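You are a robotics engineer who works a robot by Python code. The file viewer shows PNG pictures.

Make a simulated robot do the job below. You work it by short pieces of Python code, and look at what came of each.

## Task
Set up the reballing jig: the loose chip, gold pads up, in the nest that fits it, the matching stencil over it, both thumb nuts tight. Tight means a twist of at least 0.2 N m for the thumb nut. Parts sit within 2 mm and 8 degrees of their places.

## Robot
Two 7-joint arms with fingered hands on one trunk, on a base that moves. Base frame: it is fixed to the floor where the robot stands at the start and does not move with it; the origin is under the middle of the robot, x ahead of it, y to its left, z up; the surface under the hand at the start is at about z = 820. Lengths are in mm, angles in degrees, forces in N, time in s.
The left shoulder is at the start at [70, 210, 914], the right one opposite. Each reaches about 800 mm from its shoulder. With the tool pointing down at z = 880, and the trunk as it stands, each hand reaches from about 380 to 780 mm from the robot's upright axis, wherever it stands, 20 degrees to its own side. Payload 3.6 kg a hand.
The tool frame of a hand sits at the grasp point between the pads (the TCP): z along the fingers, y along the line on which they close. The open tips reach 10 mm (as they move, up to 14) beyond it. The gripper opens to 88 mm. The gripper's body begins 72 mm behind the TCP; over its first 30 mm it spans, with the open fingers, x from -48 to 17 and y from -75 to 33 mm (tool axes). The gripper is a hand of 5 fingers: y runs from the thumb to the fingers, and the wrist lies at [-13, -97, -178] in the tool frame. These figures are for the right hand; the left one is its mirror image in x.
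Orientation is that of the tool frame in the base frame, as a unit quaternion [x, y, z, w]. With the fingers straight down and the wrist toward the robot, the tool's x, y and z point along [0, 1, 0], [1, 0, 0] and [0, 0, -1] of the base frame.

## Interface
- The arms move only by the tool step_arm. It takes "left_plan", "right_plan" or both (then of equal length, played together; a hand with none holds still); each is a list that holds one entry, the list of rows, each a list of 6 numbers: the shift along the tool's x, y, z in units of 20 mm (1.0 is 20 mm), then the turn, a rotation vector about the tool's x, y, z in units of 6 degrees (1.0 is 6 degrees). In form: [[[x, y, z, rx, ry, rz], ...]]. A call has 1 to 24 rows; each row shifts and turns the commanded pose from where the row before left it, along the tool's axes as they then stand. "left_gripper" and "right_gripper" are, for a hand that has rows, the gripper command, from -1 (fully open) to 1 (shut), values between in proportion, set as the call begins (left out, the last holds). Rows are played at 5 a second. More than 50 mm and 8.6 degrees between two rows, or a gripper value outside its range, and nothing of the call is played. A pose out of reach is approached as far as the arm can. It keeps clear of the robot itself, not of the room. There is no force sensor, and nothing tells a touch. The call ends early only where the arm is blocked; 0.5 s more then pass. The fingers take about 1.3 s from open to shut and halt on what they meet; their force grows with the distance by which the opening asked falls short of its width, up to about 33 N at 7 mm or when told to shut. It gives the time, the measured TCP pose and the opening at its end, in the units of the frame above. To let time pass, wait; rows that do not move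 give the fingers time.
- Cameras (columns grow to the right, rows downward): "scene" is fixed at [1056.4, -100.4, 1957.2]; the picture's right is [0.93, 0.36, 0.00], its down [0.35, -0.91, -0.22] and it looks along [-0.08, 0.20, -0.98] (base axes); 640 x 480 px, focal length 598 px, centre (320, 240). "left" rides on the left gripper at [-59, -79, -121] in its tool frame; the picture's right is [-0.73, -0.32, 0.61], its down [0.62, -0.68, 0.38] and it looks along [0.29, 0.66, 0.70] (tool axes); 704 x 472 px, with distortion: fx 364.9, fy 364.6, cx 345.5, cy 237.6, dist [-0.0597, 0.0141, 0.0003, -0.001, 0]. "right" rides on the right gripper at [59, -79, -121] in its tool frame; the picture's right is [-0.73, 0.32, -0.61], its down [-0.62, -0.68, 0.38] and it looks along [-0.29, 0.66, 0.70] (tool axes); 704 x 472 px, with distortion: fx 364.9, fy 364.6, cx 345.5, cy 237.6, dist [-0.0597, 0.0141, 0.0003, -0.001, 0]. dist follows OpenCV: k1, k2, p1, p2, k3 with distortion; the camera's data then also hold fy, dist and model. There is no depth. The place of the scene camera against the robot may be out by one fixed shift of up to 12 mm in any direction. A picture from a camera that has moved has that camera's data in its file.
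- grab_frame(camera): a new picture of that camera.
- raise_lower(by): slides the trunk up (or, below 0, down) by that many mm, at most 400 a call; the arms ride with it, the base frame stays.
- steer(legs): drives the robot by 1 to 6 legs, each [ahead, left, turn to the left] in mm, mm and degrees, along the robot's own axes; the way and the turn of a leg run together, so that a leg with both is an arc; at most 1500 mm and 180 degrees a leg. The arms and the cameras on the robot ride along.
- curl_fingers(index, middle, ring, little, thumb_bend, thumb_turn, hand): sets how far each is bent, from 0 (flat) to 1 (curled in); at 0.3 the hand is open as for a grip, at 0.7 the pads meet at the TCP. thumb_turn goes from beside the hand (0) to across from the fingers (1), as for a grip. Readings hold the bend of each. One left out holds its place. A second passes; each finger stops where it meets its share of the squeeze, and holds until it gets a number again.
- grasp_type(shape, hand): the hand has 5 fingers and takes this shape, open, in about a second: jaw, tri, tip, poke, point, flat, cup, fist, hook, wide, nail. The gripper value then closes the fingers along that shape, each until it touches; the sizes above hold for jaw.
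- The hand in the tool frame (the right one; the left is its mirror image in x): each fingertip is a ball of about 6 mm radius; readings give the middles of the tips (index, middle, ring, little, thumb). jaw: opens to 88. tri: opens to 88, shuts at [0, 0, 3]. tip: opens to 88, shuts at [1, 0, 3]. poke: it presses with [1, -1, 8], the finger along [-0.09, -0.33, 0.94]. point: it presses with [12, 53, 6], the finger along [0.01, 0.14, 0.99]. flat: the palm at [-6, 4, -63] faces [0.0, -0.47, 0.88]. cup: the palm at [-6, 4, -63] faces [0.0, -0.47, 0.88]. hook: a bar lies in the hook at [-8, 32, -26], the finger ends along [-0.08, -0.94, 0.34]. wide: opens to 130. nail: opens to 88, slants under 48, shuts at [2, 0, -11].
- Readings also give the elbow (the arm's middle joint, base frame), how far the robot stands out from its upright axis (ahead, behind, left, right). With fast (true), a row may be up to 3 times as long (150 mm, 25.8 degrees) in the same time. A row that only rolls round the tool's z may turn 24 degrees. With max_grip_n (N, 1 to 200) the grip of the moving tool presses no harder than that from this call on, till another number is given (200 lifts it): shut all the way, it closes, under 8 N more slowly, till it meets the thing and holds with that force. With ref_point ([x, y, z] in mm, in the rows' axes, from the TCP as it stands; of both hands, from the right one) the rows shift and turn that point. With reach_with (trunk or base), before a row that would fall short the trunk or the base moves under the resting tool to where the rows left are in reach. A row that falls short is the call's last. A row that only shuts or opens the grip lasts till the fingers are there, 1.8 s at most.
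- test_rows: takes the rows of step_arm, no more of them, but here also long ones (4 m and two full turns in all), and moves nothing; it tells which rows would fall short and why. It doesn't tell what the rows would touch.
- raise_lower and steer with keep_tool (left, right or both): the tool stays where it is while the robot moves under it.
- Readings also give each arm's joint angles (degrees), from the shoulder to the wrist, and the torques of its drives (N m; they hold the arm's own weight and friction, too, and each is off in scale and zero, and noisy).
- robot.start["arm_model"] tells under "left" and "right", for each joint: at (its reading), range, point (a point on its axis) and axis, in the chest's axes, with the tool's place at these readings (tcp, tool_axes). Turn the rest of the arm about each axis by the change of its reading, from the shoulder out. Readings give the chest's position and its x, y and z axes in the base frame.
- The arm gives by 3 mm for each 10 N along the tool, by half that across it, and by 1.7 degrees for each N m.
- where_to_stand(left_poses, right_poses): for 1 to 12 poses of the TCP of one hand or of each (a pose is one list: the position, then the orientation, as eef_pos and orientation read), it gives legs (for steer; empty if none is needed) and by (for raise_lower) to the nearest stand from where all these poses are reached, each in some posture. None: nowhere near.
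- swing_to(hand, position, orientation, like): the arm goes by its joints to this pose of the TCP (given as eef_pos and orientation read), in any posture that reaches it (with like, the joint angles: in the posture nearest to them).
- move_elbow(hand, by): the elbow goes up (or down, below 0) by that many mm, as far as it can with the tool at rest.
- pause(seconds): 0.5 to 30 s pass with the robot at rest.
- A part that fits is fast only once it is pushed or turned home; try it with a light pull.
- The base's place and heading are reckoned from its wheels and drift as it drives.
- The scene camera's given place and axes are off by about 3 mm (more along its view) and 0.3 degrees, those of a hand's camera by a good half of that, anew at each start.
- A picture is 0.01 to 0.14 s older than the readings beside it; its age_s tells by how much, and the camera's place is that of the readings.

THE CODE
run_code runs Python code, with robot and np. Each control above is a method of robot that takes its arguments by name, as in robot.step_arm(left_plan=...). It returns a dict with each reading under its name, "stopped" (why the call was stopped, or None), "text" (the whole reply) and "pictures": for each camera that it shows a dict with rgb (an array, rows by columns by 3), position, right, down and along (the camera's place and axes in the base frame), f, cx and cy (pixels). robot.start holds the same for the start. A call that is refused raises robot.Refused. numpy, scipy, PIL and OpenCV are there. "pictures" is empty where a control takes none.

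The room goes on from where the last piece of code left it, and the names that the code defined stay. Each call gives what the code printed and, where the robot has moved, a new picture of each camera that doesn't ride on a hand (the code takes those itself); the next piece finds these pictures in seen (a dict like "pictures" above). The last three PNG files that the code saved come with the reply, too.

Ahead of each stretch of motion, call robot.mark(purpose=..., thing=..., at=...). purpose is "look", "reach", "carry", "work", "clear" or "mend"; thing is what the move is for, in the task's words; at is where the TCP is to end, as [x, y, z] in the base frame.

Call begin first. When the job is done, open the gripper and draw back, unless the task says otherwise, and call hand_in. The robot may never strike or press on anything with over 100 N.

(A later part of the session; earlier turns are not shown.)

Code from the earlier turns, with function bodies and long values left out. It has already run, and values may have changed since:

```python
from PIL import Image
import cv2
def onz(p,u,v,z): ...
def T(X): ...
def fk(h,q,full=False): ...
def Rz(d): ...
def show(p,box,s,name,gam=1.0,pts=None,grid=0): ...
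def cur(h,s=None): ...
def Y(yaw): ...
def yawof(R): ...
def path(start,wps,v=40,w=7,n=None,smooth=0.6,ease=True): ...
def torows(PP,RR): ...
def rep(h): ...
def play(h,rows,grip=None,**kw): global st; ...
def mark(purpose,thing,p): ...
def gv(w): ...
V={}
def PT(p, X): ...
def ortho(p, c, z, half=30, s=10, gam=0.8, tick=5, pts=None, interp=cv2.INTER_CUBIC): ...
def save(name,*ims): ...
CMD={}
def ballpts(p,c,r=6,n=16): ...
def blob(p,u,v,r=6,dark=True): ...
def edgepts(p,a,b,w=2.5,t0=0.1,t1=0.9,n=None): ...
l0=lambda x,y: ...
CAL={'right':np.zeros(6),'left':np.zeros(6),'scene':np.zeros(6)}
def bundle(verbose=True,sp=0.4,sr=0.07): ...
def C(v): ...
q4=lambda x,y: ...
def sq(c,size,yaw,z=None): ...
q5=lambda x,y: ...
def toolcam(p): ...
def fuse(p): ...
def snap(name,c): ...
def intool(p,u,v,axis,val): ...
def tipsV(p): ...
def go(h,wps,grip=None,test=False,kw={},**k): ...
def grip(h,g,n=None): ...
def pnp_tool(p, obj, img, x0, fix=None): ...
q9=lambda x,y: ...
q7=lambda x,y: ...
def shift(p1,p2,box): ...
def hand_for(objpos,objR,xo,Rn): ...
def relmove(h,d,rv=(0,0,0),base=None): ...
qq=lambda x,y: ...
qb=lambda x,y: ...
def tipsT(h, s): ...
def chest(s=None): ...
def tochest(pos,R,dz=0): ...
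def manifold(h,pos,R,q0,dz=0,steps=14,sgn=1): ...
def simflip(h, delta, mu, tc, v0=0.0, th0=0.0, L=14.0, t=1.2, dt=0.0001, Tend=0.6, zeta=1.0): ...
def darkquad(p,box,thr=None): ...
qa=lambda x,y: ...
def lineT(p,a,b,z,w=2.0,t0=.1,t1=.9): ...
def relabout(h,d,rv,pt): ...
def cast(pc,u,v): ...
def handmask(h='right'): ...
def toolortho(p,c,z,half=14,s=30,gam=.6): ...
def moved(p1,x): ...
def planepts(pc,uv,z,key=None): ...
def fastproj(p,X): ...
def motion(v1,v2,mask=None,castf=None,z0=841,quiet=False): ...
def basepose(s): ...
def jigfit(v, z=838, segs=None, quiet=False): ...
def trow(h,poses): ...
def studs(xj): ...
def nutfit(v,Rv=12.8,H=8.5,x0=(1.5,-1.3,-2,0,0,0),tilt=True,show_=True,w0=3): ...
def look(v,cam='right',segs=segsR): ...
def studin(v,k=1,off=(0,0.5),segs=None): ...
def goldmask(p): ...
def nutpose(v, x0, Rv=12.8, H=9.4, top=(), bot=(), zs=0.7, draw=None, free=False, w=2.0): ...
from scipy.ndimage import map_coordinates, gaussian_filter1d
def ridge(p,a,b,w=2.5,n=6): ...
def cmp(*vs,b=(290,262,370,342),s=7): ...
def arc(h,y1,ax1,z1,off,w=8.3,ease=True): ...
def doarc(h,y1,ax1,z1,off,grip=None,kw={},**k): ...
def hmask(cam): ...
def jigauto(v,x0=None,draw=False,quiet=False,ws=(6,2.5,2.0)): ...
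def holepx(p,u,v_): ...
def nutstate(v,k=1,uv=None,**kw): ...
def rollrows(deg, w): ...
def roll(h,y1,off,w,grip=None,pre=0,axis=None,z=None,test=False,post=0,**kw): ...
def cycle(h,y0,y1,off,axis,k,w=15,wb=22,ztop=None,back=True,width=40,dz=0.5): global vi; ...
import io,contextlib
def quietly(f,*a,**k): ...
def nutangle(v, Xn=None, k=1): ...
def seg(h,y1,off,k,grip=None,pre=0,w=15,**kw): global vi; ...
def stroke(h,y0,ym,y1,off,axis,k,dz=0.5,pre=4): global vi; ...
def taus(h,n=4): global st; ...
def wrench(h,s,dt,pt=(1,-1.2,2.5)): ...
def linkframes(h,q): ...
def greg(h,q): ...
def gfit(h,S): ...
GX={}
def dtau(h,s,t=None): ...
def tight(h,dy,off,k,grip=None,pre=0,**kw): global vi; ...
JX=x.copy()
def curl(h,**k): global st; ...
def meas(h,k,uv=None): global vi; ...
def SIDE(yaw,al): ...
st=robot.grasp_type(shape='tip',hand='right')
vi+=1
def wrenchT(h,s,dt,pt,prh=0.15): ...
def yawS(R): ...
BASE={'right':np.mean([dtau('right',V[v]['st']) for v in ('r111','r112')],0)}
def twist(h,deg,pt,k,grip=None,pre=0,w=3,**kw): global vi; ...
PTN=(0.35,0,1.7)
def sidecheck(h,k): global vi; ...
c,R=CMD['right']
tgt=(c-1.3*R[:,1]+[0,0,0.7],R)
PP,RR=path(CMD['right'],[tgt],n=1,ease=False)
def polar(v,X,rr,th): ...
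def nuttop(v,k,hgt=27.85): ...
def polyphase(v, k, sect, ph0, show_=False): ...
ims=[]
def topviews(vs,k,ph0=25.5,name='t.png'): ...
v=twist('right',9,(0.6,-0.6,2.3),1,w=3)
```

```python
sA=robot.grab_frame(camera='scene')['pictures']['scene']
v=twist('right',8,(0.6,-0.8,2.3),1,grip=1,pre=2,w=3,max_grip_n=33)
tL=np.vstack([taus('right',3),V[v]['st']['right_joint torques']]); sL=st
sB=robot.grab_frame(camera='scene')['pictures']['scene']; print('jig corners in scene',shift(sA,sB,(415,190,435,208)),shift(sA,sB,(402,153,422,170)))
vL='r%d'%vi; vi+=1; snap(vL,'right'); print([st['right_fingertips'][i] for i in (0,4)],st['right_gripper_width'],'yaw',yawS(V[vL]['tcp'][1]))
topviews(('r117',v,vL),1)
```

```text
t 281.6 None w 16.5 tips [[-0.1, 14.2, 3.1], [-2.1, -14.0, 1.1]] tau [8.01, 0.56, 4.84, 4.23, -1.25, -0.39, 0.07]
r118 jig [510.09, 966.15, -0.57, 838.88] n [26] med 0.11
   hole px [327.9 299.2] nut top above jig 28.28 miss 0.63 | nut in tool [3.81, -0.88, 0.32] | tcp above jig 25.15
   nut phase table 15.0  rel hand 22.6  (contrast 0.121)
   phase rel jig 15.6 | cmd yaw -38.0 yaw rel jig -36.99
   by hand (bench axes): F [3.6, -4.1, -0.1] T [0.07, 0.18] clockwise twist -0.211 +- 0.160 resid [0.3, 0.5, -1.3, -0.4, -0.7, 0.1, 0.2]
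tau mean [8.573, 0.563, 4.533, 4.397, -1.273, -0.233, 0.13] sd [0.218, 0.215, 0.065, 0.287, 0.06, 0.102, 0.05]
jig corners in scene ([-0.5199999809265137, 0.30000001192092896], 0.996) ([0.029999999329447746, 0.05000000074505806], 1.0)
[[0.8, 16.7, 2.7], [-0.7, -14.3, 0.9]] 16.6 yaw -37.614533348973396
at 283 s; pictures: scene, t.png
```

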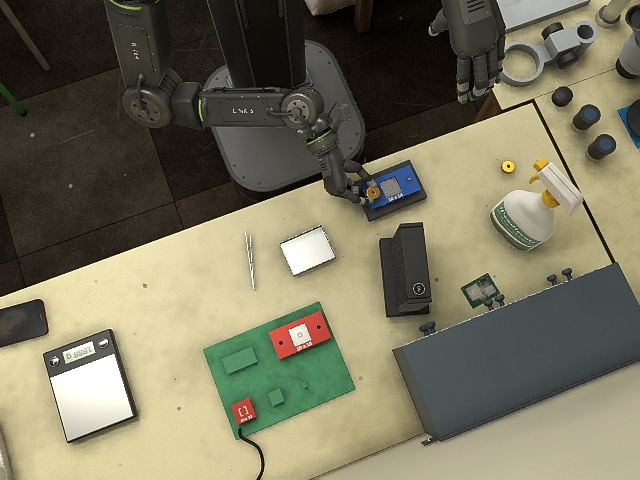

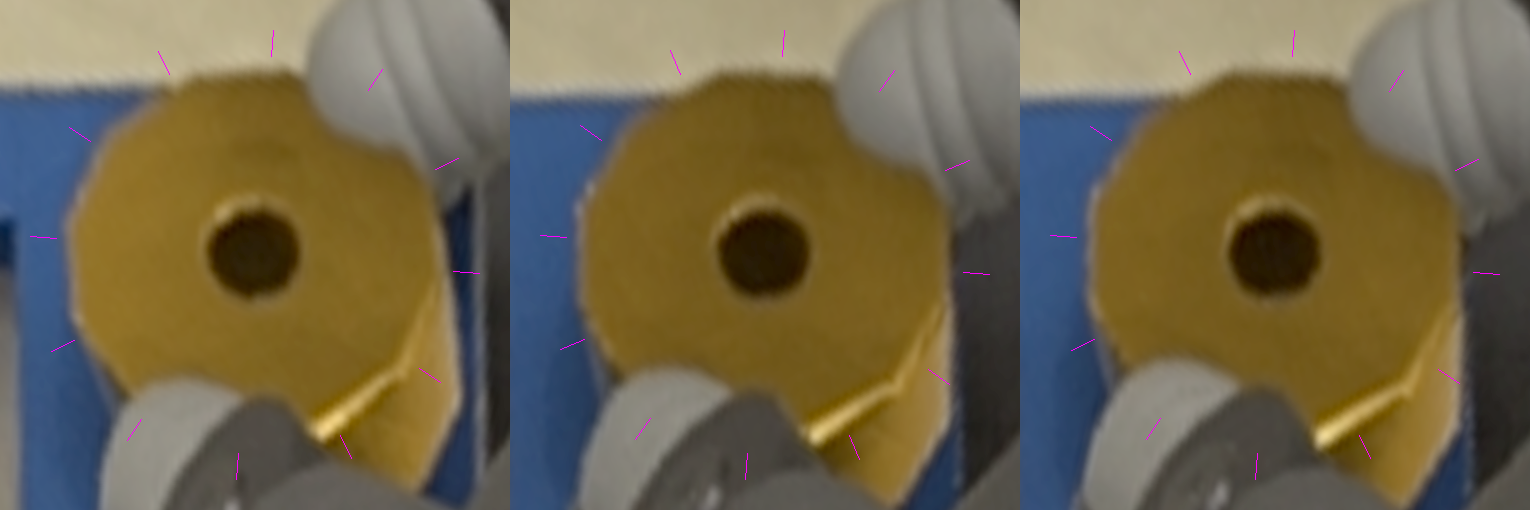

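```python
Sfree=[p['st'] for k,p in V.items() if isinstance(p,dict) and 'st' in p and p.get('cam')=='right' and (not k[1:].isdigit() or int(k[1:])<77 or p['st']['right_gripper_width']>35 and k not in('r110',))]
Sfree+=[V[k]['st'] for k in ('r111','r112','r114')]*3
GX['right']=gfit('right',Sfree); print(GX['right'][28:].round(2).tolist())
for k in ('r111','r112','r114','r113','r115','r116','r117','r118'):
    s=V[k]['st']; print(k,dtau('right',s).round(2).tolist()); wrenchT('right',s,dtau('right',s),PTN)
wrenchT('right',sL,dtau('right',sL,tL.mean(0)),PTN)
pos,Rt,P,Ax=fk('right',st['right_joint angles'],True); M=cur('right')[1]@Rt.T
for j in range(7): print(j+1,'axis',(M@Ax[j]).round(2).tolist(),'arm',(M@np.cross(Ax[j],pos-P[j])).round(0).tolist())
c,R=CMD['right']; pt=np.array((0.6,-0.8,2.3))
print(trow('right',[(c+R@pt-Rz(-d)@R@pt,Rz(-d)@R) for d in range(5,46,5)]).split('\n')[0][:300]); print(st['right_joint angles'],T(st['right_elbow']))
```

```text
n 103 mad [0.564, 0.52, 0.26, 0.269, 0.065, 0.081, 0.043]
[0.03, 0.31, -0.08, 0.25, 0.02, 0.11, -0.01, 0.0, 0.01, 0.0, -0.11, 0.02, 0.01, 0.0]
r111 [0.07, 0.43, 0.02, -0.18, -0.01, 0.05, -0.02]
   by hand (bench axes): F [0.1, -1.2, 0.2] T [0.06, 0.04] clockwise twist -0.180 +- 0.235 resid [0.1, 0.0, 0.1, 0.3, -0.1, -0.2, -0.0]
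r112 [0.01, 0.45, -0.04, 0.05, 0.01, 0.02, -0.02]
   by hand (bench axes): F [-0.7, -1.3, 0.6] T [-0.01, 0.01] clockwise twist -0.041 +- 0.237 resid [-0.1, 0.0, -0.0, -0.0, -0.2, 0.0, 0.1]
r114 [-0.04, -0.19, 0.04, 0.04, -0.04, -0.08, 0.06]
   by hand (bench axes): F [-0.2, 0.6, 0.1] T [-0.03, -0.05] clockwise twist 0.263 +- 0.150 resid [0.2, 0.1, 0.0, -0.0, 0.2, 0.0, 0.0]
r113 [1.39, 2.58, 0.59, -1.5, -0.07, -0.68, 0.07]
   by hand (bench axes): F [1.4, -4.1, 0.9] T [-0.13, 0.06] clockwise twist 0.247 +- 0.214 resid [-2.1, -0.1, 1.5, -0.4, -0.3, 0.4, -0.0]
r115 [0.57, 0.29, 0.04, 0.17, -0.03, -0.08, 0.02]
   by hand (bench axes): F [-0.4, -0.7, 0.9] T [-0.06, 0.05] clockwise twist 0.068 +- 0.150 resid [-1.3, -0.3, 0.9, -0.2, -0.2, 0.3, -0.0]
r116 [0.63, 0.95, 1.04, -0.38, -0.26, -0.53, 0.06]
   by hand (bench axes): F [0.4, -2.1, 0.9] T [-0.11, 0.02] clockwise twist 0.297 +- 0.148 resid [-0.5, 0.2, 0.1, -0.2, -0.2, 0.3, 0.2]
r117 [1.5, 2.15, 2.41, -1.09, -0.58, -0.88, 0.16]
   by hand (bench axes): F [3.3, -4.2, 0.6] T [0.03, 0.05] clockwise twist 0.155 +- 0.153 resid [-0.8, -0.4, 0.5, -0.1, -0.2, 0.1, -0.1]
r118 [1.24, 1.84, 2.38, -0.76, -0.75, -0.82, 0.11]
   by hand (bench axes): F [2.8, -4.0, 0.7] T [-0.03, -0.06] clockwise twist 0.223 +- 0.160 resid [-0.0, -0.1, 0.3, 0.1, 0.2, -0.0, -0.0]
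   by hand (bench axes): F [3.1, -3.6, 0.8] T [0.02, -0.08] clockwise twist 0.204 +- 0.160 resid [-0.8, -0.9, 1.3, 0.2, 0.3, -0.1, -0.3]
1 axis [0.0, -1.0, 0.0] arm [321.0, 1.0, 419.0]
2 axis [-0.96, -0.0, -0.27] arm [66.0, -422.0, -231.0]
3 axis [0.26, -0.32, -0.91] arm [323.0, -300.0, 197.0]
4 axis [0.76, -0.52, 0.4] arm [-106.0, 157.0, 407.0]
5 axis [0.47, 0.86, 0.23] arm [-83.0, 77.0, -117.0]
6 axis [0.44, -0.45, 0.78] arm [-17.0, 170.0, 108.0]
7 axis [0.9, 0.18, -0.4] arm [13.0, 0.0, 29.0]
right hand would fall short: row 8, 9 (row 8: the arm would meet the robot's body; short by 1.0 mm and 5.0 degrees; the last pose is in reach with the trunk moved by -350.0 mm; with reach_with the robot looks for a place from which the rows are in reach)
[15.8, 18.8, -56.7, 111.4, -29.0, -61.4, 128.9] [184.9 610.  899.8]
at 283 s; pictures: scene
```

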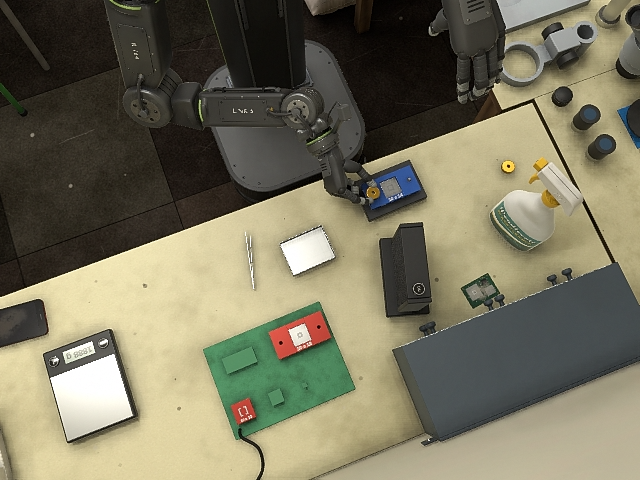

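```python
BASE['right']=np.zeros(7)
def stencil_yaw(v):
    # heading of the stencil (and so the jig) from its far and near top edges
    p=V[v]; pc=C(p); x=JX; Q=Rz(x[2])[:2,:2]; out=[]
    for nn in (26.9,):
        a,b=PT(pc,[np.r_[x[:2]+Q@[nn,aa],x[3]+13.3] for aa in (50,-5)])
        e=edgepts(pc,a,b,w=5); X=np.array([T(onz(pc,u,v_,x[3]+13.3)) for u,v_ in e]); k=np.polyfit(X[:,1],X[:,0],1)
        r=X[:,0]-np.polyval(k,X[:,1]); ok=np.abs(r)<2.5*np.median(np.abs(r))+.05; k=np.polyfit(X[ok,1],X[ok,0],1); out.append((-np.degrees(np.arctan(k[0])),np.polyval(k,970)))
    return np.round(out,2).tolist()
v=twist('right',12,(0.6,-0.8,2.3),1,w=3)
sB=robot.grab_frame(camera='scene')['pictures']['scene']; print('jig corners in scene',shift(sA,sB,(418,190,435,204)),shift(sA,sB,(402,153,422,170)),'tool yaw',yawS(V[v]['tcp'][1]))
topviews(('r117',vL,v),1); Image.fromarray(V[v]['rgb']).save('r.png')
```

```text
t 284.4 None w 17.5 tips [[0.0, 12.7, 2.3], [0.7, -11.7, 0.3]] tau [9.56, -4.02, 2.58, 6.18, -1.36, 1.13, 0.25]
r120 jig [509.49, 966.16, -0.23, 838.72] n [12] med 0.04
   hole px [314.  296.7] nut top above jig 33.18 miss 0.70 | nut in tool [10.05, -4.11, 0.26] | tcp above jig 24.67
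   nut phase table 13.0  rel hand 3.1  (contrast 0.067)
   phase rel jig 13.2 | cmd yaw -50.0 yaw rel jig -49.89
   by hand (bench axes): F [5.2, 3.2, 3.0] T [-0.01, -0.19] clockwise twist 0.314 +- 0.173 resid [-0.8, -1.1, 1.7, 0.5, 0.5, -0.1, -0.4]
jig corners in scene ([0.46000000834465027, -0.5799999833106995], 0.996) ([-0.46000000834465027, 0.4099999964237213], 0.998) tool yaw -50.122292108015095
at 284 s; pictures: scene, t.png, r.png
```

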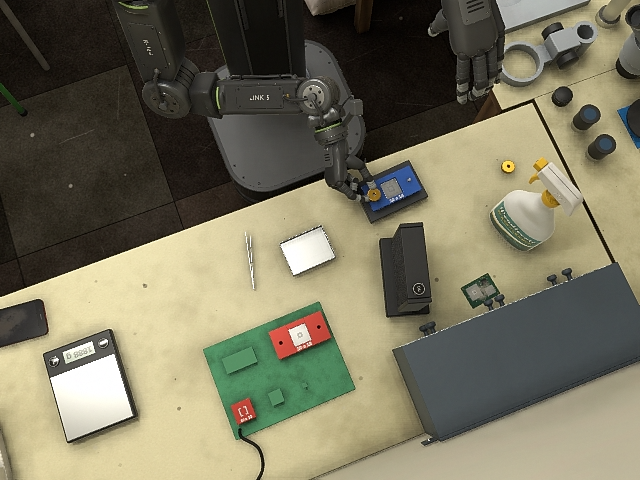

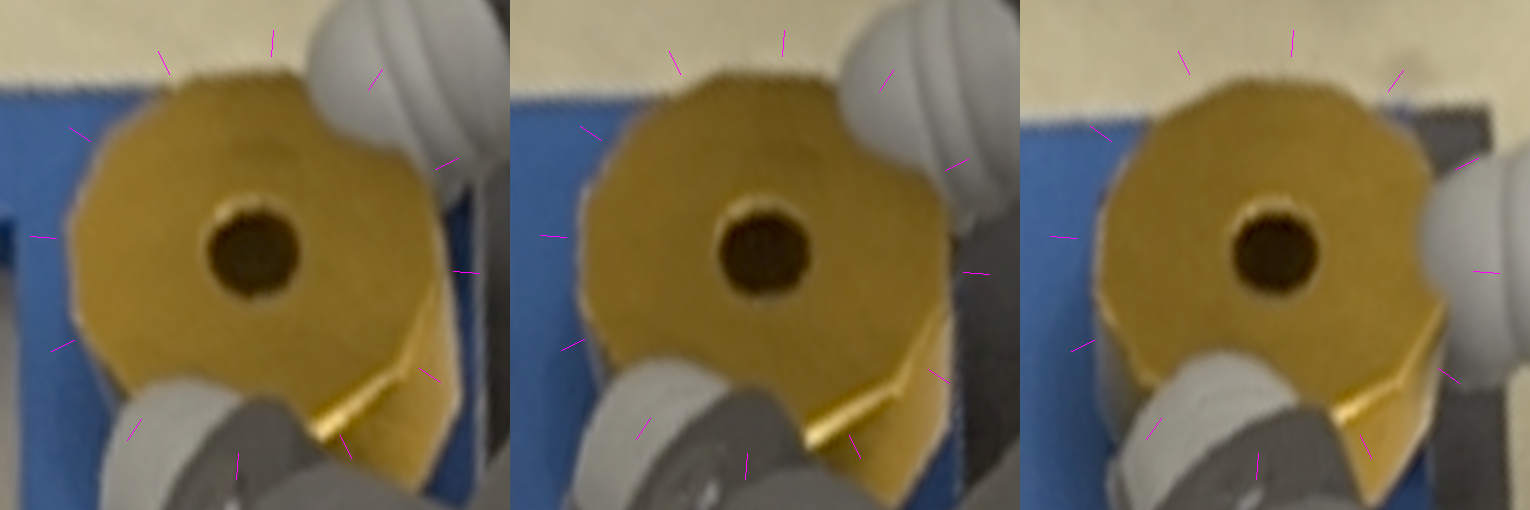

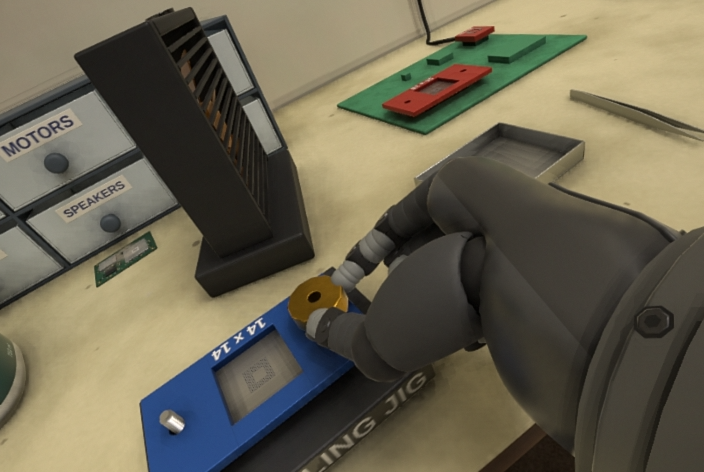

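```python
quietly(play,'right',[[0]*6]*3,gv(46)); print(dtau('right',st).round(2).tolist())
v='r%d'%vi; vi+=1; p=snap(v,'right'); print(v,'yaw',yawS(p['tcp'][1]),cur('right')[0]-CMD['right'][0])
Image.fromarray(p['rgb']).save('r.png')
save('t.png',ortho(C(p),(512,962),852,half=75,s=7,gam=.7,tick=10))
```

```text
right t 286.5 stopped None pos [508.1 924.  863.8] yaw -50.1 zaxis [ 38.   31.7 -28.9] w 46.5 
  q [13.4, 11.3, -56.7, 108.7, -40.0, -72.3, 133.6] tau [6.73, -1.95, 1.72, 4.99, -0.57, 0.35, -0.03] 
[0.45, 0.84, -0.08, -0.07, -0.02, -0.03, 0.01]
r121 yaw -50.05566057072393 [-1.2 -1.2 -1. ]
at 287 s; pictures: scene, r.png, t.png
```

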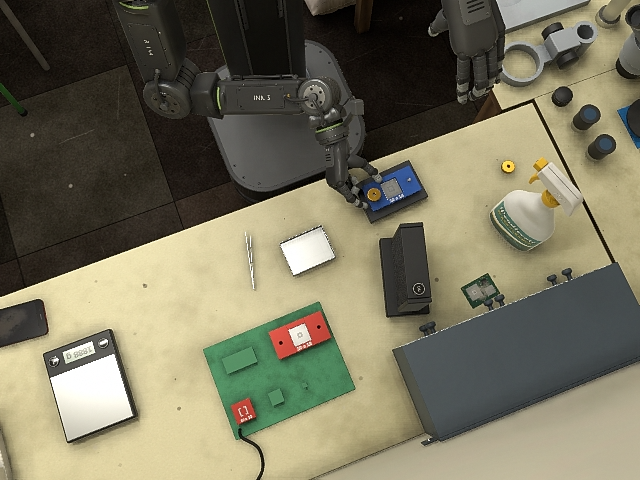

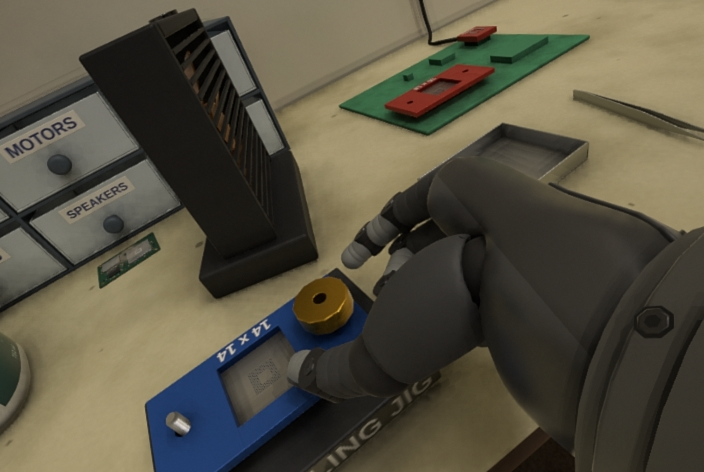

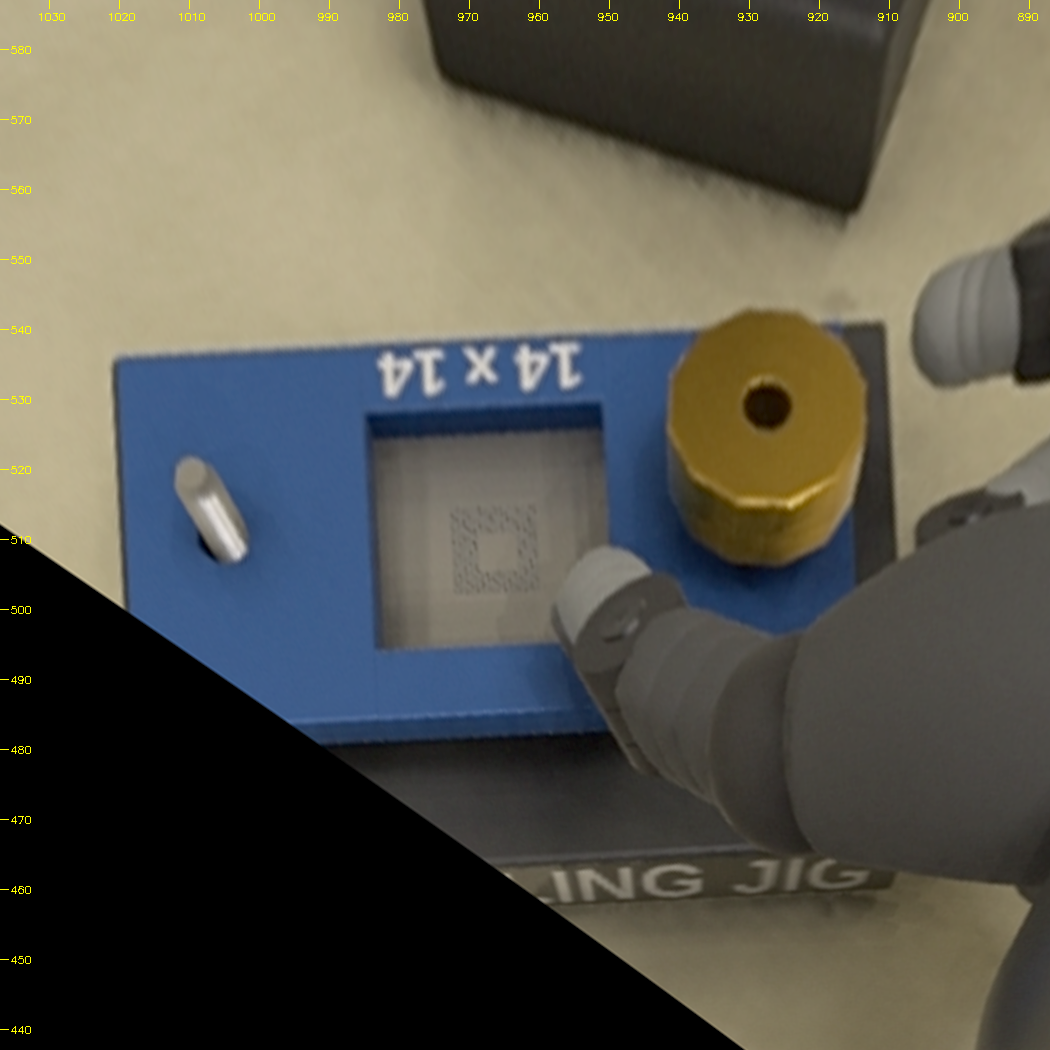

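```python
ref=V['r115']
for q in ('r116','r117','r118','r119','r120'):
    p=V[q]; print(q,'index tip',shift(ref,p,(335,264,355,279)),'index mid',shift(ref,p,(356,232,385,255)),'thumb tip',shift(ref,p,(306,322,335,350)),'thumb base',shift(ref,p,(345,330,380,360)))
pc=C(ref); pp,R=ref['tcp']
for nm,P0 in (('index',(0,15,3)),('thumb',(0,-15,2))):
    print(nm,[ (PT(pc,[pp+R@(np.array(P0)+d)])[0]-PT(pc,[pp+R@np.array(P0,float)])[0]).round(2).tolist() for d in np.eye(3)])
ims=[]
for q in ('r115','r116','r117','r118','r119','r120'):
    b=(285,240,385,370); a=show(V[q],b,5,None,0.6); cv2.putText(a,q,(5,20),0,0.7,(255,255,0),2); ims.append(a)
Image.fromarray(np.vstack([np.hstack(ims[:3]),np.hstack(ims[3:])])).save('t.png')
```

```text
r116 index tip ([0.44999998807907104, 0.8299999833106995], 0.854) index mid ([-0.27000001072883606, 0.15000000596046448], 0.973) thumb tip ([2.9000000953674316, 0.6399999856948853], 0.993) thumb base ([1.399999976158142, 2.8299999237060547], 0.98)
r117 index tip ([-0.2199999988079071, 1.2400000095367432], 0.851) index mid ([-1.1299999952316284, 0.23999999463558197], 0.968) thumb tip ([3.0, 1.2699999809265137], 0.991) thumb base ([1.350000023841858, 3.759999990463257], 0.975)
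r118 index tip ([0.1599999964237213, 0.9200000166893005], 0.867) index mid None thumb tip ([4.550000190734863, -0.30000001192092896], 0.983) thumb base ([1.5199999809265137, 3.869999885559082], 0.97)
r119 index tip ([11.180000305175781, 9.8100004196167], 0.566) index mid None thumb tip ([3.190000057220459, -1.6799999475479126], 0.99) thumb base ([0.75, 2.700000047683716], 0.975)
r120 index tip None index mid None thumb tip ([1.8899999856948853, -8.859999656677246], 0.975) thumb base ([-0.9300000071525574, -1.4299999475479126], 0.955)
index [[-1.59, -1.28], [0.71, -1.64], [-1.31, 0.66]]
thumb [[-1.85, -1.34], [0.9, -2.09], [-1.37, 0.48]]
at 287 s; pictures: t.png
```

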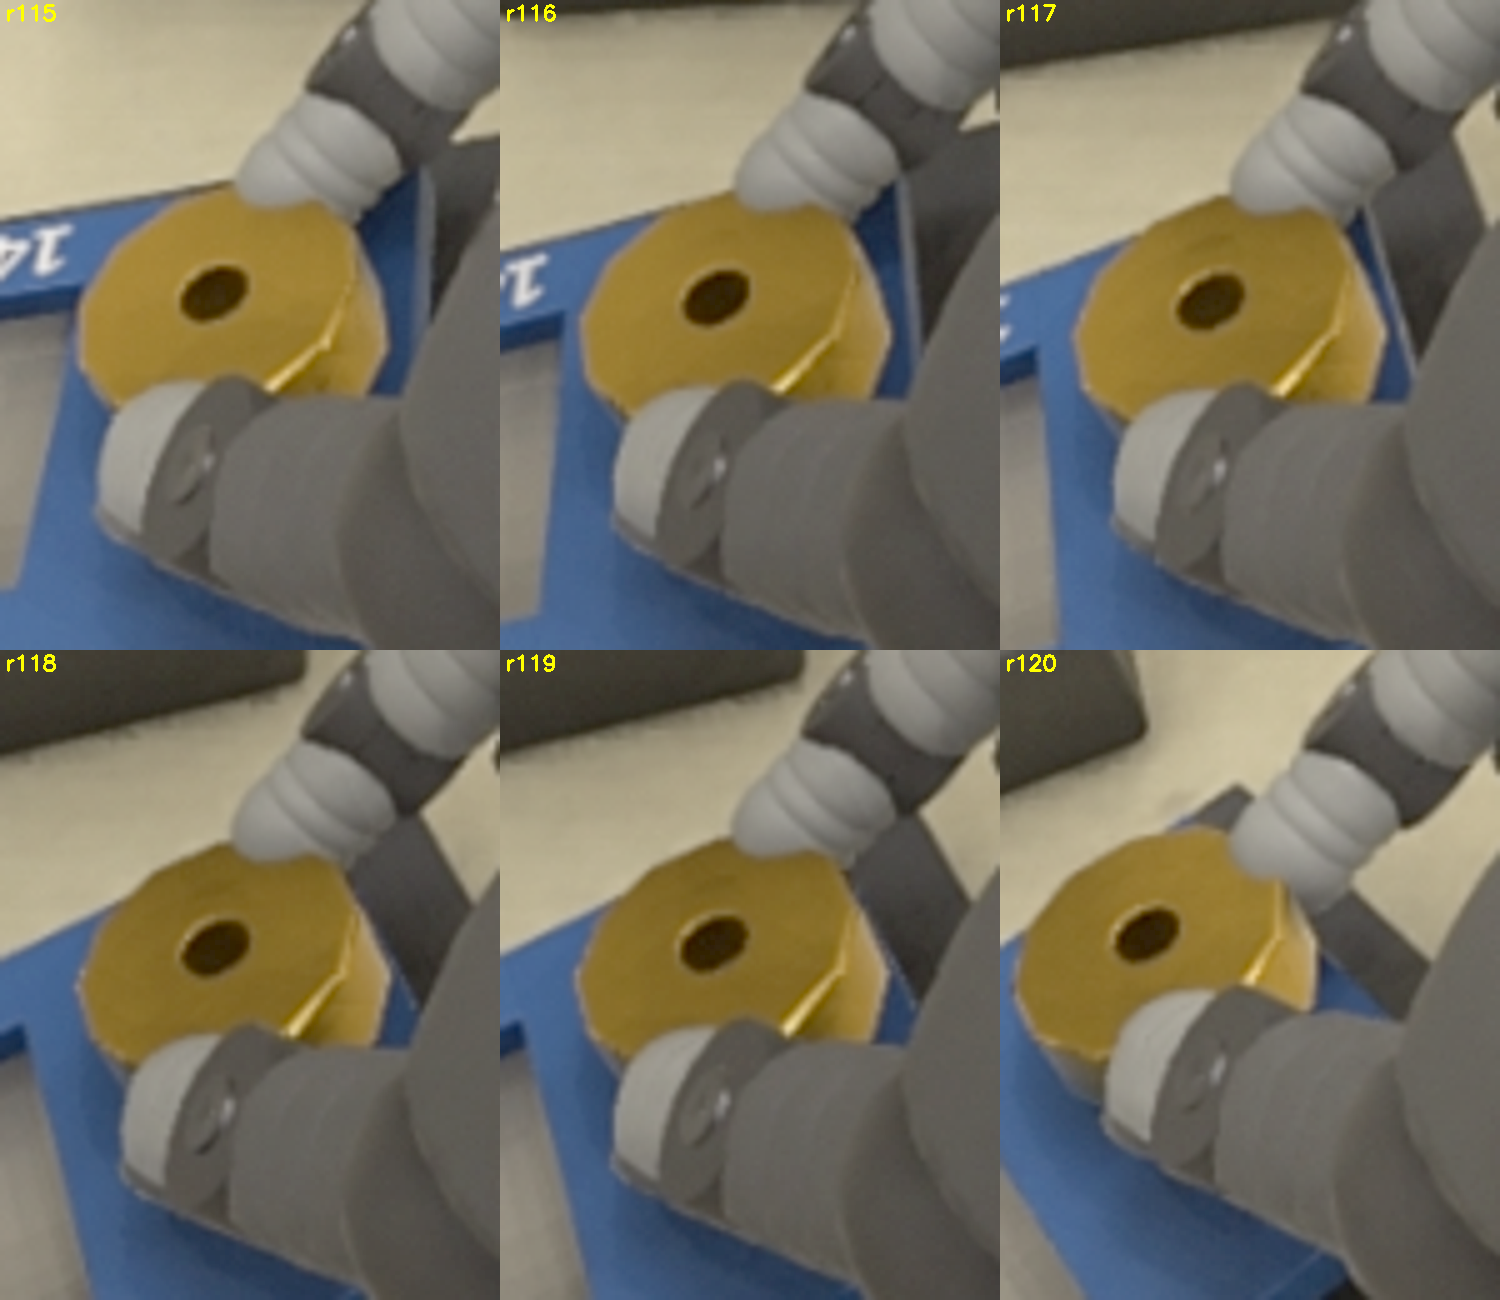

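```python
JX=np.array([511.8,967.0,2.9,838.7])
for q in ('r111','r112'):
    pc=C(q); h_=blob(V[q],*( (144,230) if q=='r111' else (141,224)),r=4); print(q,h_,T(onz(pc,*h_,834.8)))
save('o.png',ortho(C('r111'),(555,1204),834.8,half=30,s=10,gam=.7,tick=5),ortho(C('r112'),(555,1204),834.8,half=30,s=10,gam=.7,tick=5))
cR,RRt=CMD['right']; hd=RRt[:,2]*[1,1,0]; hd/=np.linalg.norm(hd)
wpR=[(cR-30*hd+[0,0,14],RRt,12),((478,830,900),SIDE(-15,60),25),((480,790,905),SIDE(0,60),25)]
wpL=[((480,1140,1120),Y(0),45),((508,1198,950),Y(0),45),((553,1204.5,885),Y(0),25),((554,1204.5,862),Y(0),12)]
go('right',wpR,test=True); go('left',wpL,test=True)
```

```text
r111 (np.float64(140.9877800407332), np.float64(230.3458618774301)) [ 554.9 1200.9  834.8]
r112 (np.float64(138.7525054466231), np.float64(227.28845315904138)) [ 554.8 1203.5  834.8]
12 ['every row is in reach', 'right fingertips at the last pose, as now bent (base frame): [[928.0, 154.0, 903.0], [877.0, 150.0, 918.0], [866.0, 143.0, 910.0], [858.0, 137.0, 904.0], [889.0, 197.0, 903.0]]']
16 ['every row is in reach', 'left fingertips at the last pose, as now bent (base frame): [[1294.0, 360.0, 861.0], [1305.0, 368.0, 860.0], [1316.0, 378.0, 863.0], [1324.0, 388.0, 879.0], [1231.0, 436.0, 862.0]]']
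at 287 s; pictures: scene, o.png
```

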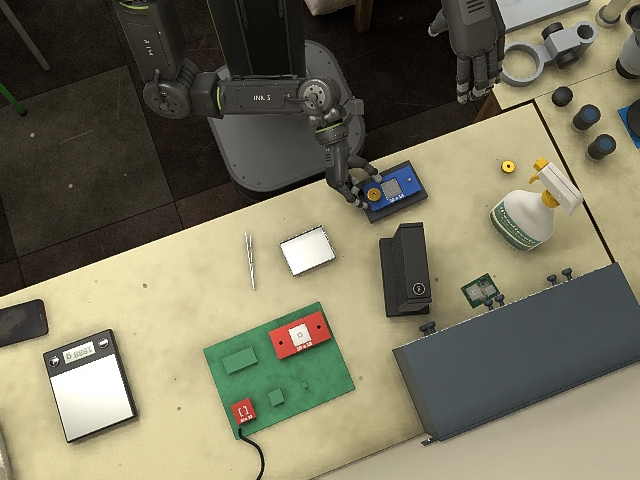

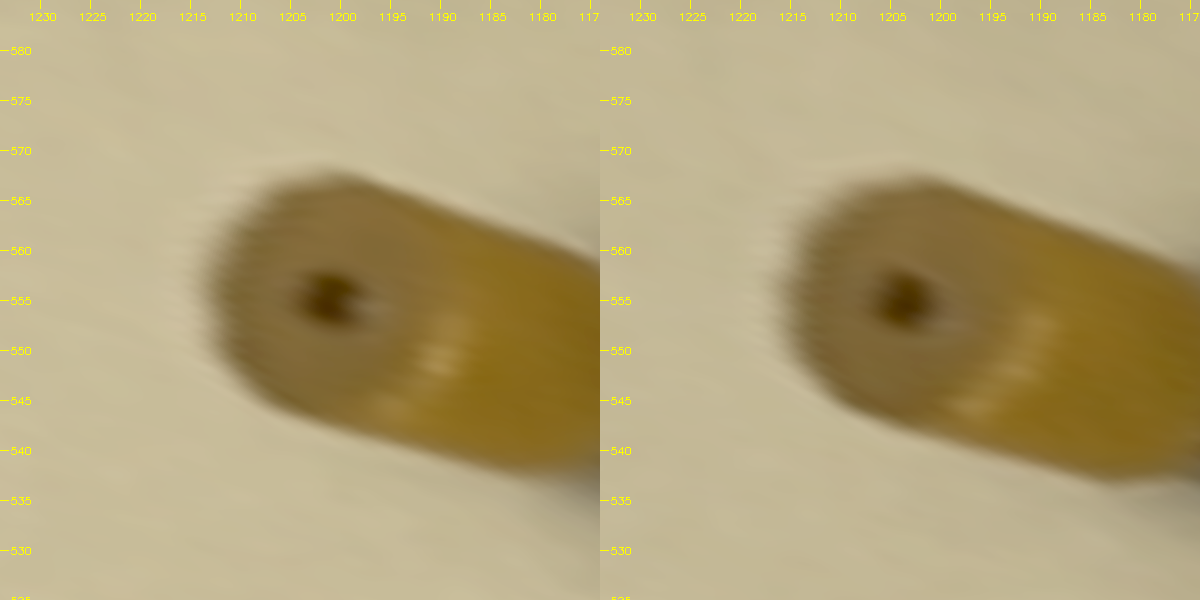

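```python
def go2(wps,grips={},kw={},**k):
    global st
    n=max(len(path(CMD[h],w,**k)[0])-1 for h,w in wps.items()); assert n<=24,n
    P={h:path(CMD[h],w,n=n,**k) for h,w in wps.items()}
    a={h+'_plan':[torows(*P[h])] for h in P}; a.update({h+'_gripper':float(g) for h,g in grips.items()})
    st=robot.step_arm(**a,**kw)
    for h in P: CMD[h]=(P[h][0][-1],P[h][1][-1]); quietly(rep,h); print('  err',cur(h)[0]-CMD[h][0])
mark('reach','second thumb nut',(554,1203.5,833))
st=robot.grasp_type(shape='tri',hand='left')
wpL=[((480,1140,1120),Y(0),45),((508,1198,950),Y(0),45),((553,1203.5,885),Y(0),25),((554,1203.5,860),Y(0),12)]
go2({'left':wpL,'right':wpR},grips={'left':gv(42)})
v='l%d'%vi; vi+=1; p=snap(v,'left'); pc=C(p); print(v,p['tcp'][0],yawof(p['tcp'][1]),p['tcp'][1][:,2]*57.3,st['left_fingertips'])
Image.fromarray(p['rgb']).save('l.png')
save('o.png',ortho(pc,(555,1203.5),834.8,half=24,s=18,gam=.7,tick=4))
```

```text
left t 291.6 stopped None pos [ 554.2 1205.1  861.7] yaw 0.0 zaxis [ -0.   -0.1 -57.3] w 41.9 
  q [91.7, 63.8, -119.7, 104.6, 44.3, -40.3, 67.5] tau [11.18, -0.02, 4.94, 0.38, -0.44, 0.09, 0.01] 
  err [0.2 1.6 1.7]
right t 291.6 stopped None pos [480.9 788.6 905.2] yaw -0.0 zaxis [  0.1  49.6 -28.7] w 46.5 
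  q [40.0, 64.4, -71.8, 117.1, 34.3, -9.7, 96.6] tau [7.89, 4.75, 4.99, 2.81, -0.07, 0.68, 0.0] 
  err [ 0.9 -1.4  0.2]
l122 [ 554.9 1204.3  861.3] -0.011203722792057957 [ -0.1  -0.  -57.3] [[-7.9, 27.5, 3.5], [7.7, 27.6, 3.2], [21.5, -6.1, -46.0], [30.6, -6.8, -51.7], [0.2, -28.4, 2.1]]
at 292 s; pictures: scene, l.png, o.png
```

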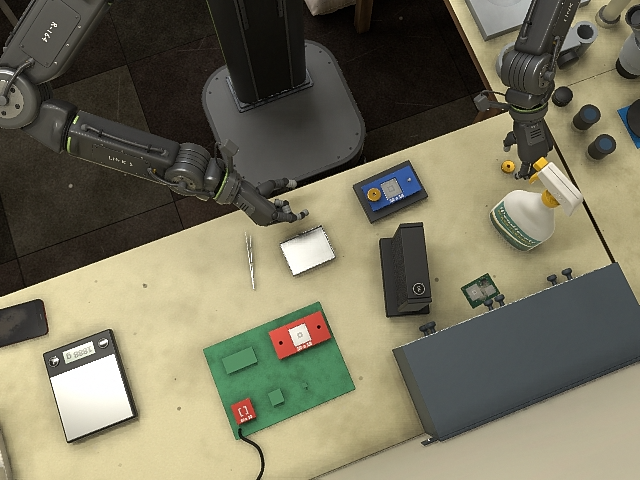

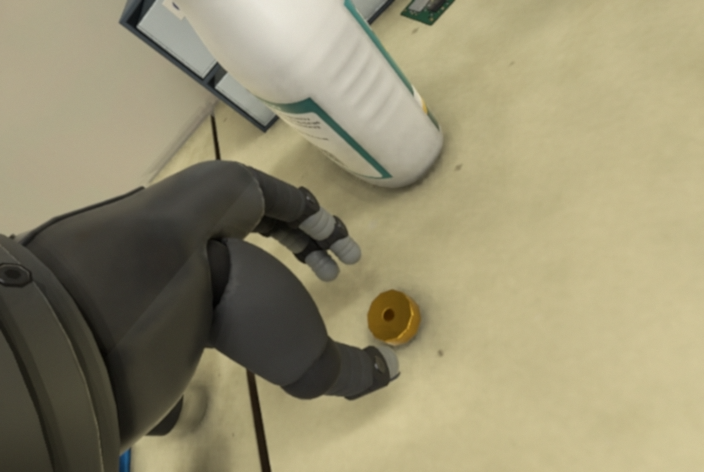

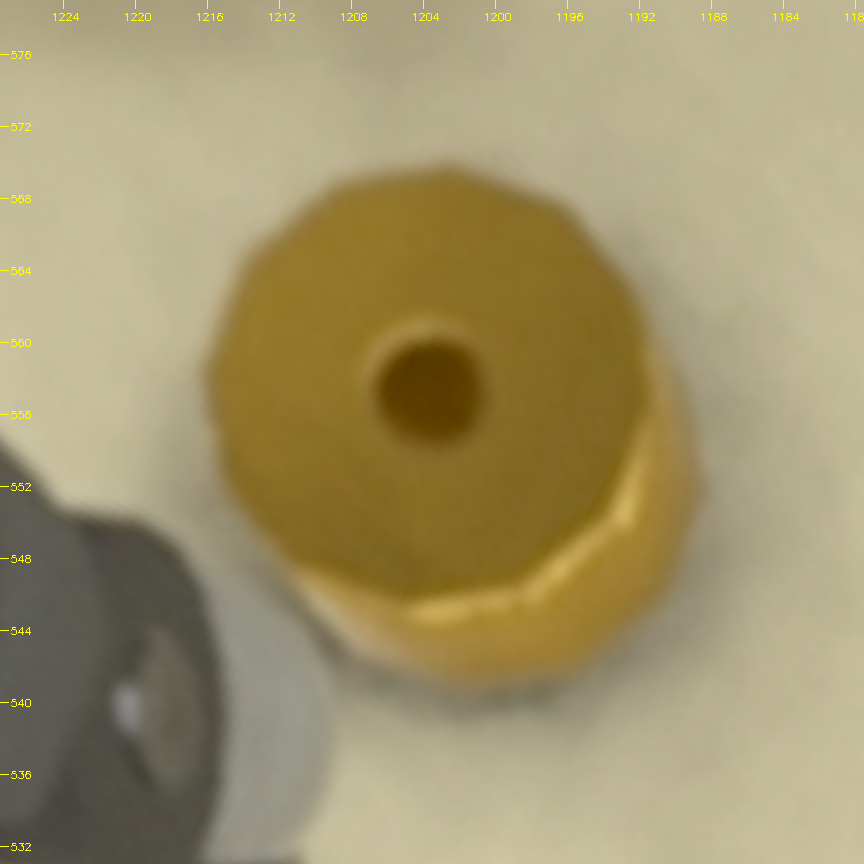

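```python
tp=tipsV(p); pts=np.vstack([ballpts(pc,tp[i],r_) for i,r_ in ((0,6.0),(1,6.0),(4,6.5))])
a1=show(p,(295,215,415,405),5,None,.7,pts=pts,grid=10)
q=V['r72']; qc=C(q); tq=tipsV(q); pts=np.vstack([ballpts(qc,tq[i],r_) for i,r_ in ((0,6.0),(1,6.0),(4,6.5))])
a2=show(q,(277,215,397,405),5,None,.7,pts=pts,grid=10)
save('t.png',a1,a2[:,::-1])
```

```text
at 292 s; pictures: t.png
```

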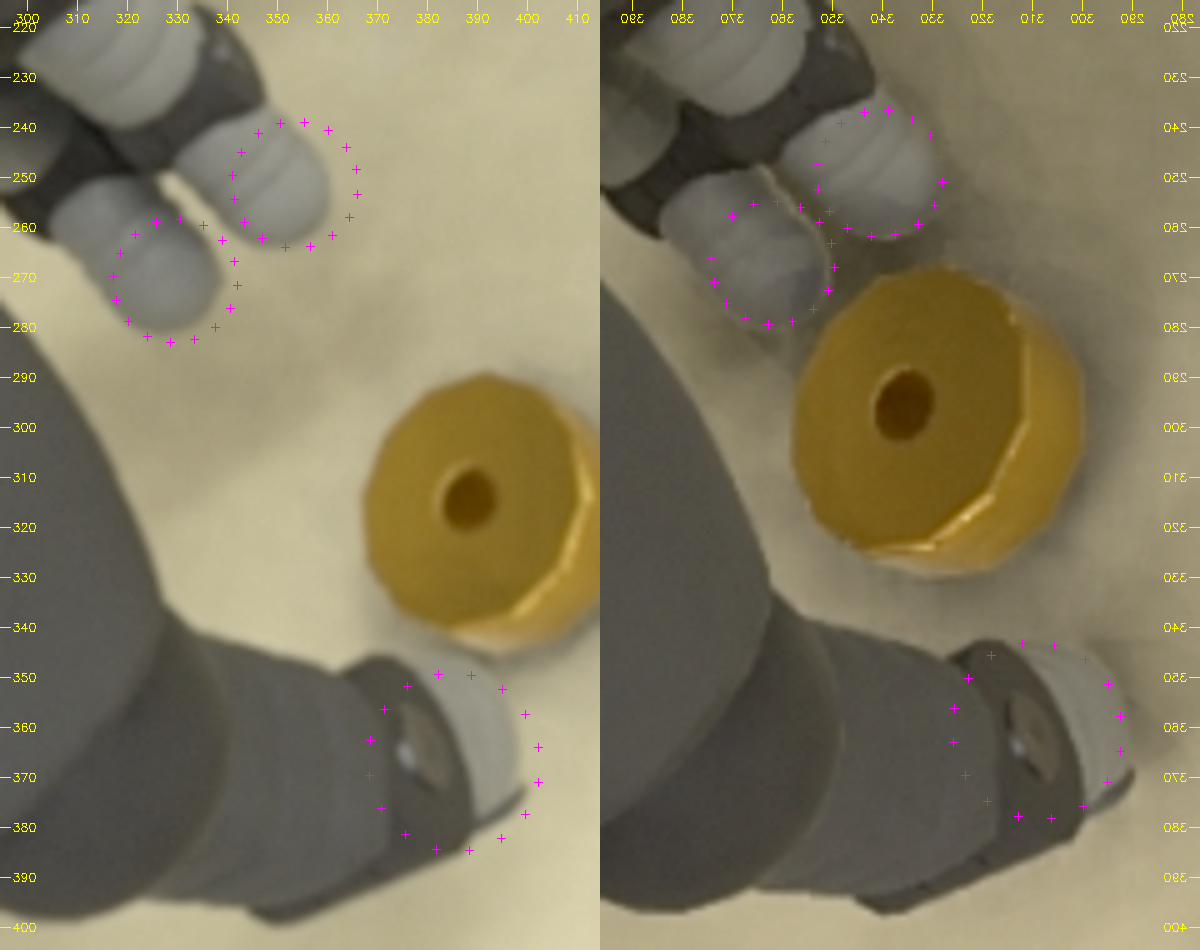

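```python
CAL['left']=np.array(CAL['left'],float)+np.array([1.7,0.5,0,0,0,0])
pc=C(p); h_=holepx(p,388,315); X=T(onz(pc,*h_,834.8)); pp,R=p['tcp']; print(X,pp)
ph=nutangle(v,(None,X))
# tips' middle to end 1.0 behind the nut's centre, nut top at tool z=-2
d=X+np.array([0.3,0,-2.0])-pp; print(d)
c,R=CMD['left']
quietly(go,'left',[(c+d*[1,1,0.55],Y(0),9),(c+d+[0,0,0.3],Y(0),6)],smooth=0.3)
v='l%d'%vi; vi+=1; p=snap(v,'left'); pc=C(p); print(v,p['tcp'][0],yawof(p['tcp'][1]),p['tcp'][1][:,2]*57.3)
save('t.png',toolortho(p,(0,0),-2,half=24,s=15),toolortho(V['r72'],(0,0),-1.5,half=24,s=15))
```

```text
[ 555.6 1202.1  834.8] [ 554.9 1204.3  861.3]
   nut phase table 26.0  rel hand 26.0  (contrast 0.117)
[  1.   -2.2 -28.5]
left t 293.2 stopped None pos [ 554.  1203.4  832.9] yaw 0.0 zaxis [ -0.   -0.1 -57.3] w 41.9 
  q [86.9, 62.0, -118.9, 102.2, 39.5, -38.3, 71.4] tau [10.71, 0.85, 4.61, 0.07, -0.45, 0.2, 0.0] 
  cmd [ 555.  1201.3  831.8] err [-0.9  2.1  1.1]
l123 [ 553.9 1202.3  832.6] -0.04971655305118931 [ -0.1  -0.  -57.3]
at 293 s; pictures: scene, t.png
```

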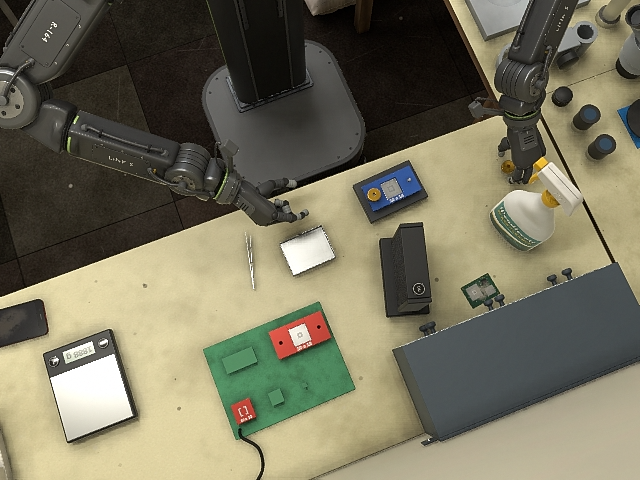

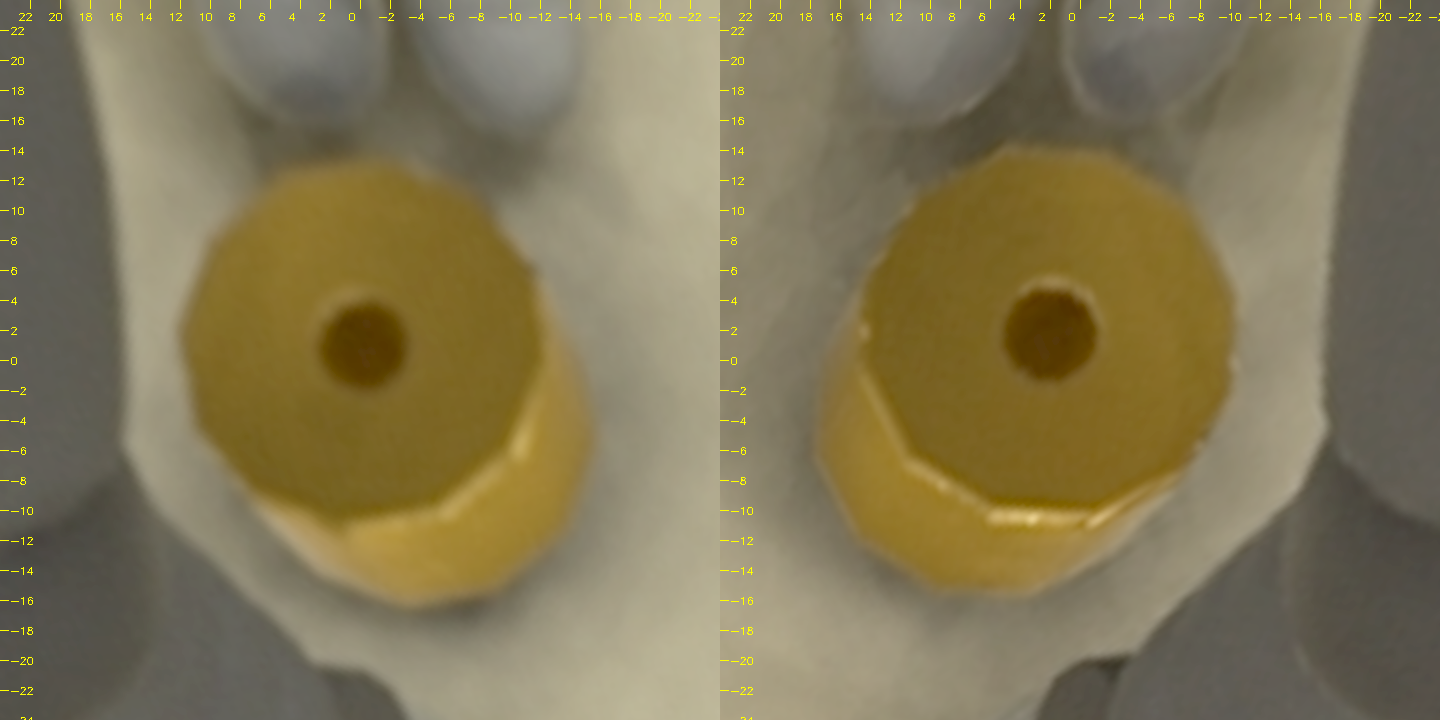

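```python
tgt=relmove('left',(0,1.3,0.6))
PP,RR=path(CMD['left'],[tgt],n=2,ease=False)
quietly(play,'left',torows(PP,RR)+[[0]*6]*4,1,max_grip_n=10); CMD['left']=tgt; print(st['left_fingertips'])
v='l%d'%vi; vi+=1; p=snap(v,'left'); vg=v
save('t.png',toolortho(p,(0,0),-2,half=24,s=15),toolortho(V['r73'],(0,0),-2,half=24,s=15))
SL=studs(JX)[0]; print(SL)
c,R=CMD['left']
for y0 in (20,40,60):
    print(y0,trow('left',[((c[0],c[1],860),Y(0)),((515,1100,900),Y(y0/2)),((SL[0],SL[1],890),Y(y0))]+[((SL[0],SL[1],866),Y(y)) for y in range(y0,-161,-15)]).split('\n')[0][:330])
```

```text
left t 295.4 stopped None pos [ 555.1 1203.9  831.9] yaw 0.0 zaxis [ -0.   -0.1 -57.3] w 18.8 
  q [90.0, 61.5, -122.2, 102.2, 40.3, -37.6, 72.2] tau [10.84, -0.56, 4.52, 0.15, -0.34, 0.08, -0.04] 
[[-7.2, 14.5, 3.1], [8.0, 14.1, 2.9], [21.3, -6.4, -51.6], [29.8, -6.7, -56.2], [-0.4, -17.5, 2.0]]
[ 510.1 1005. ]
20 every row is in reach
40 every row is in reach
60 every row is in reach
at 295 s; pictures: scene, t.png
```

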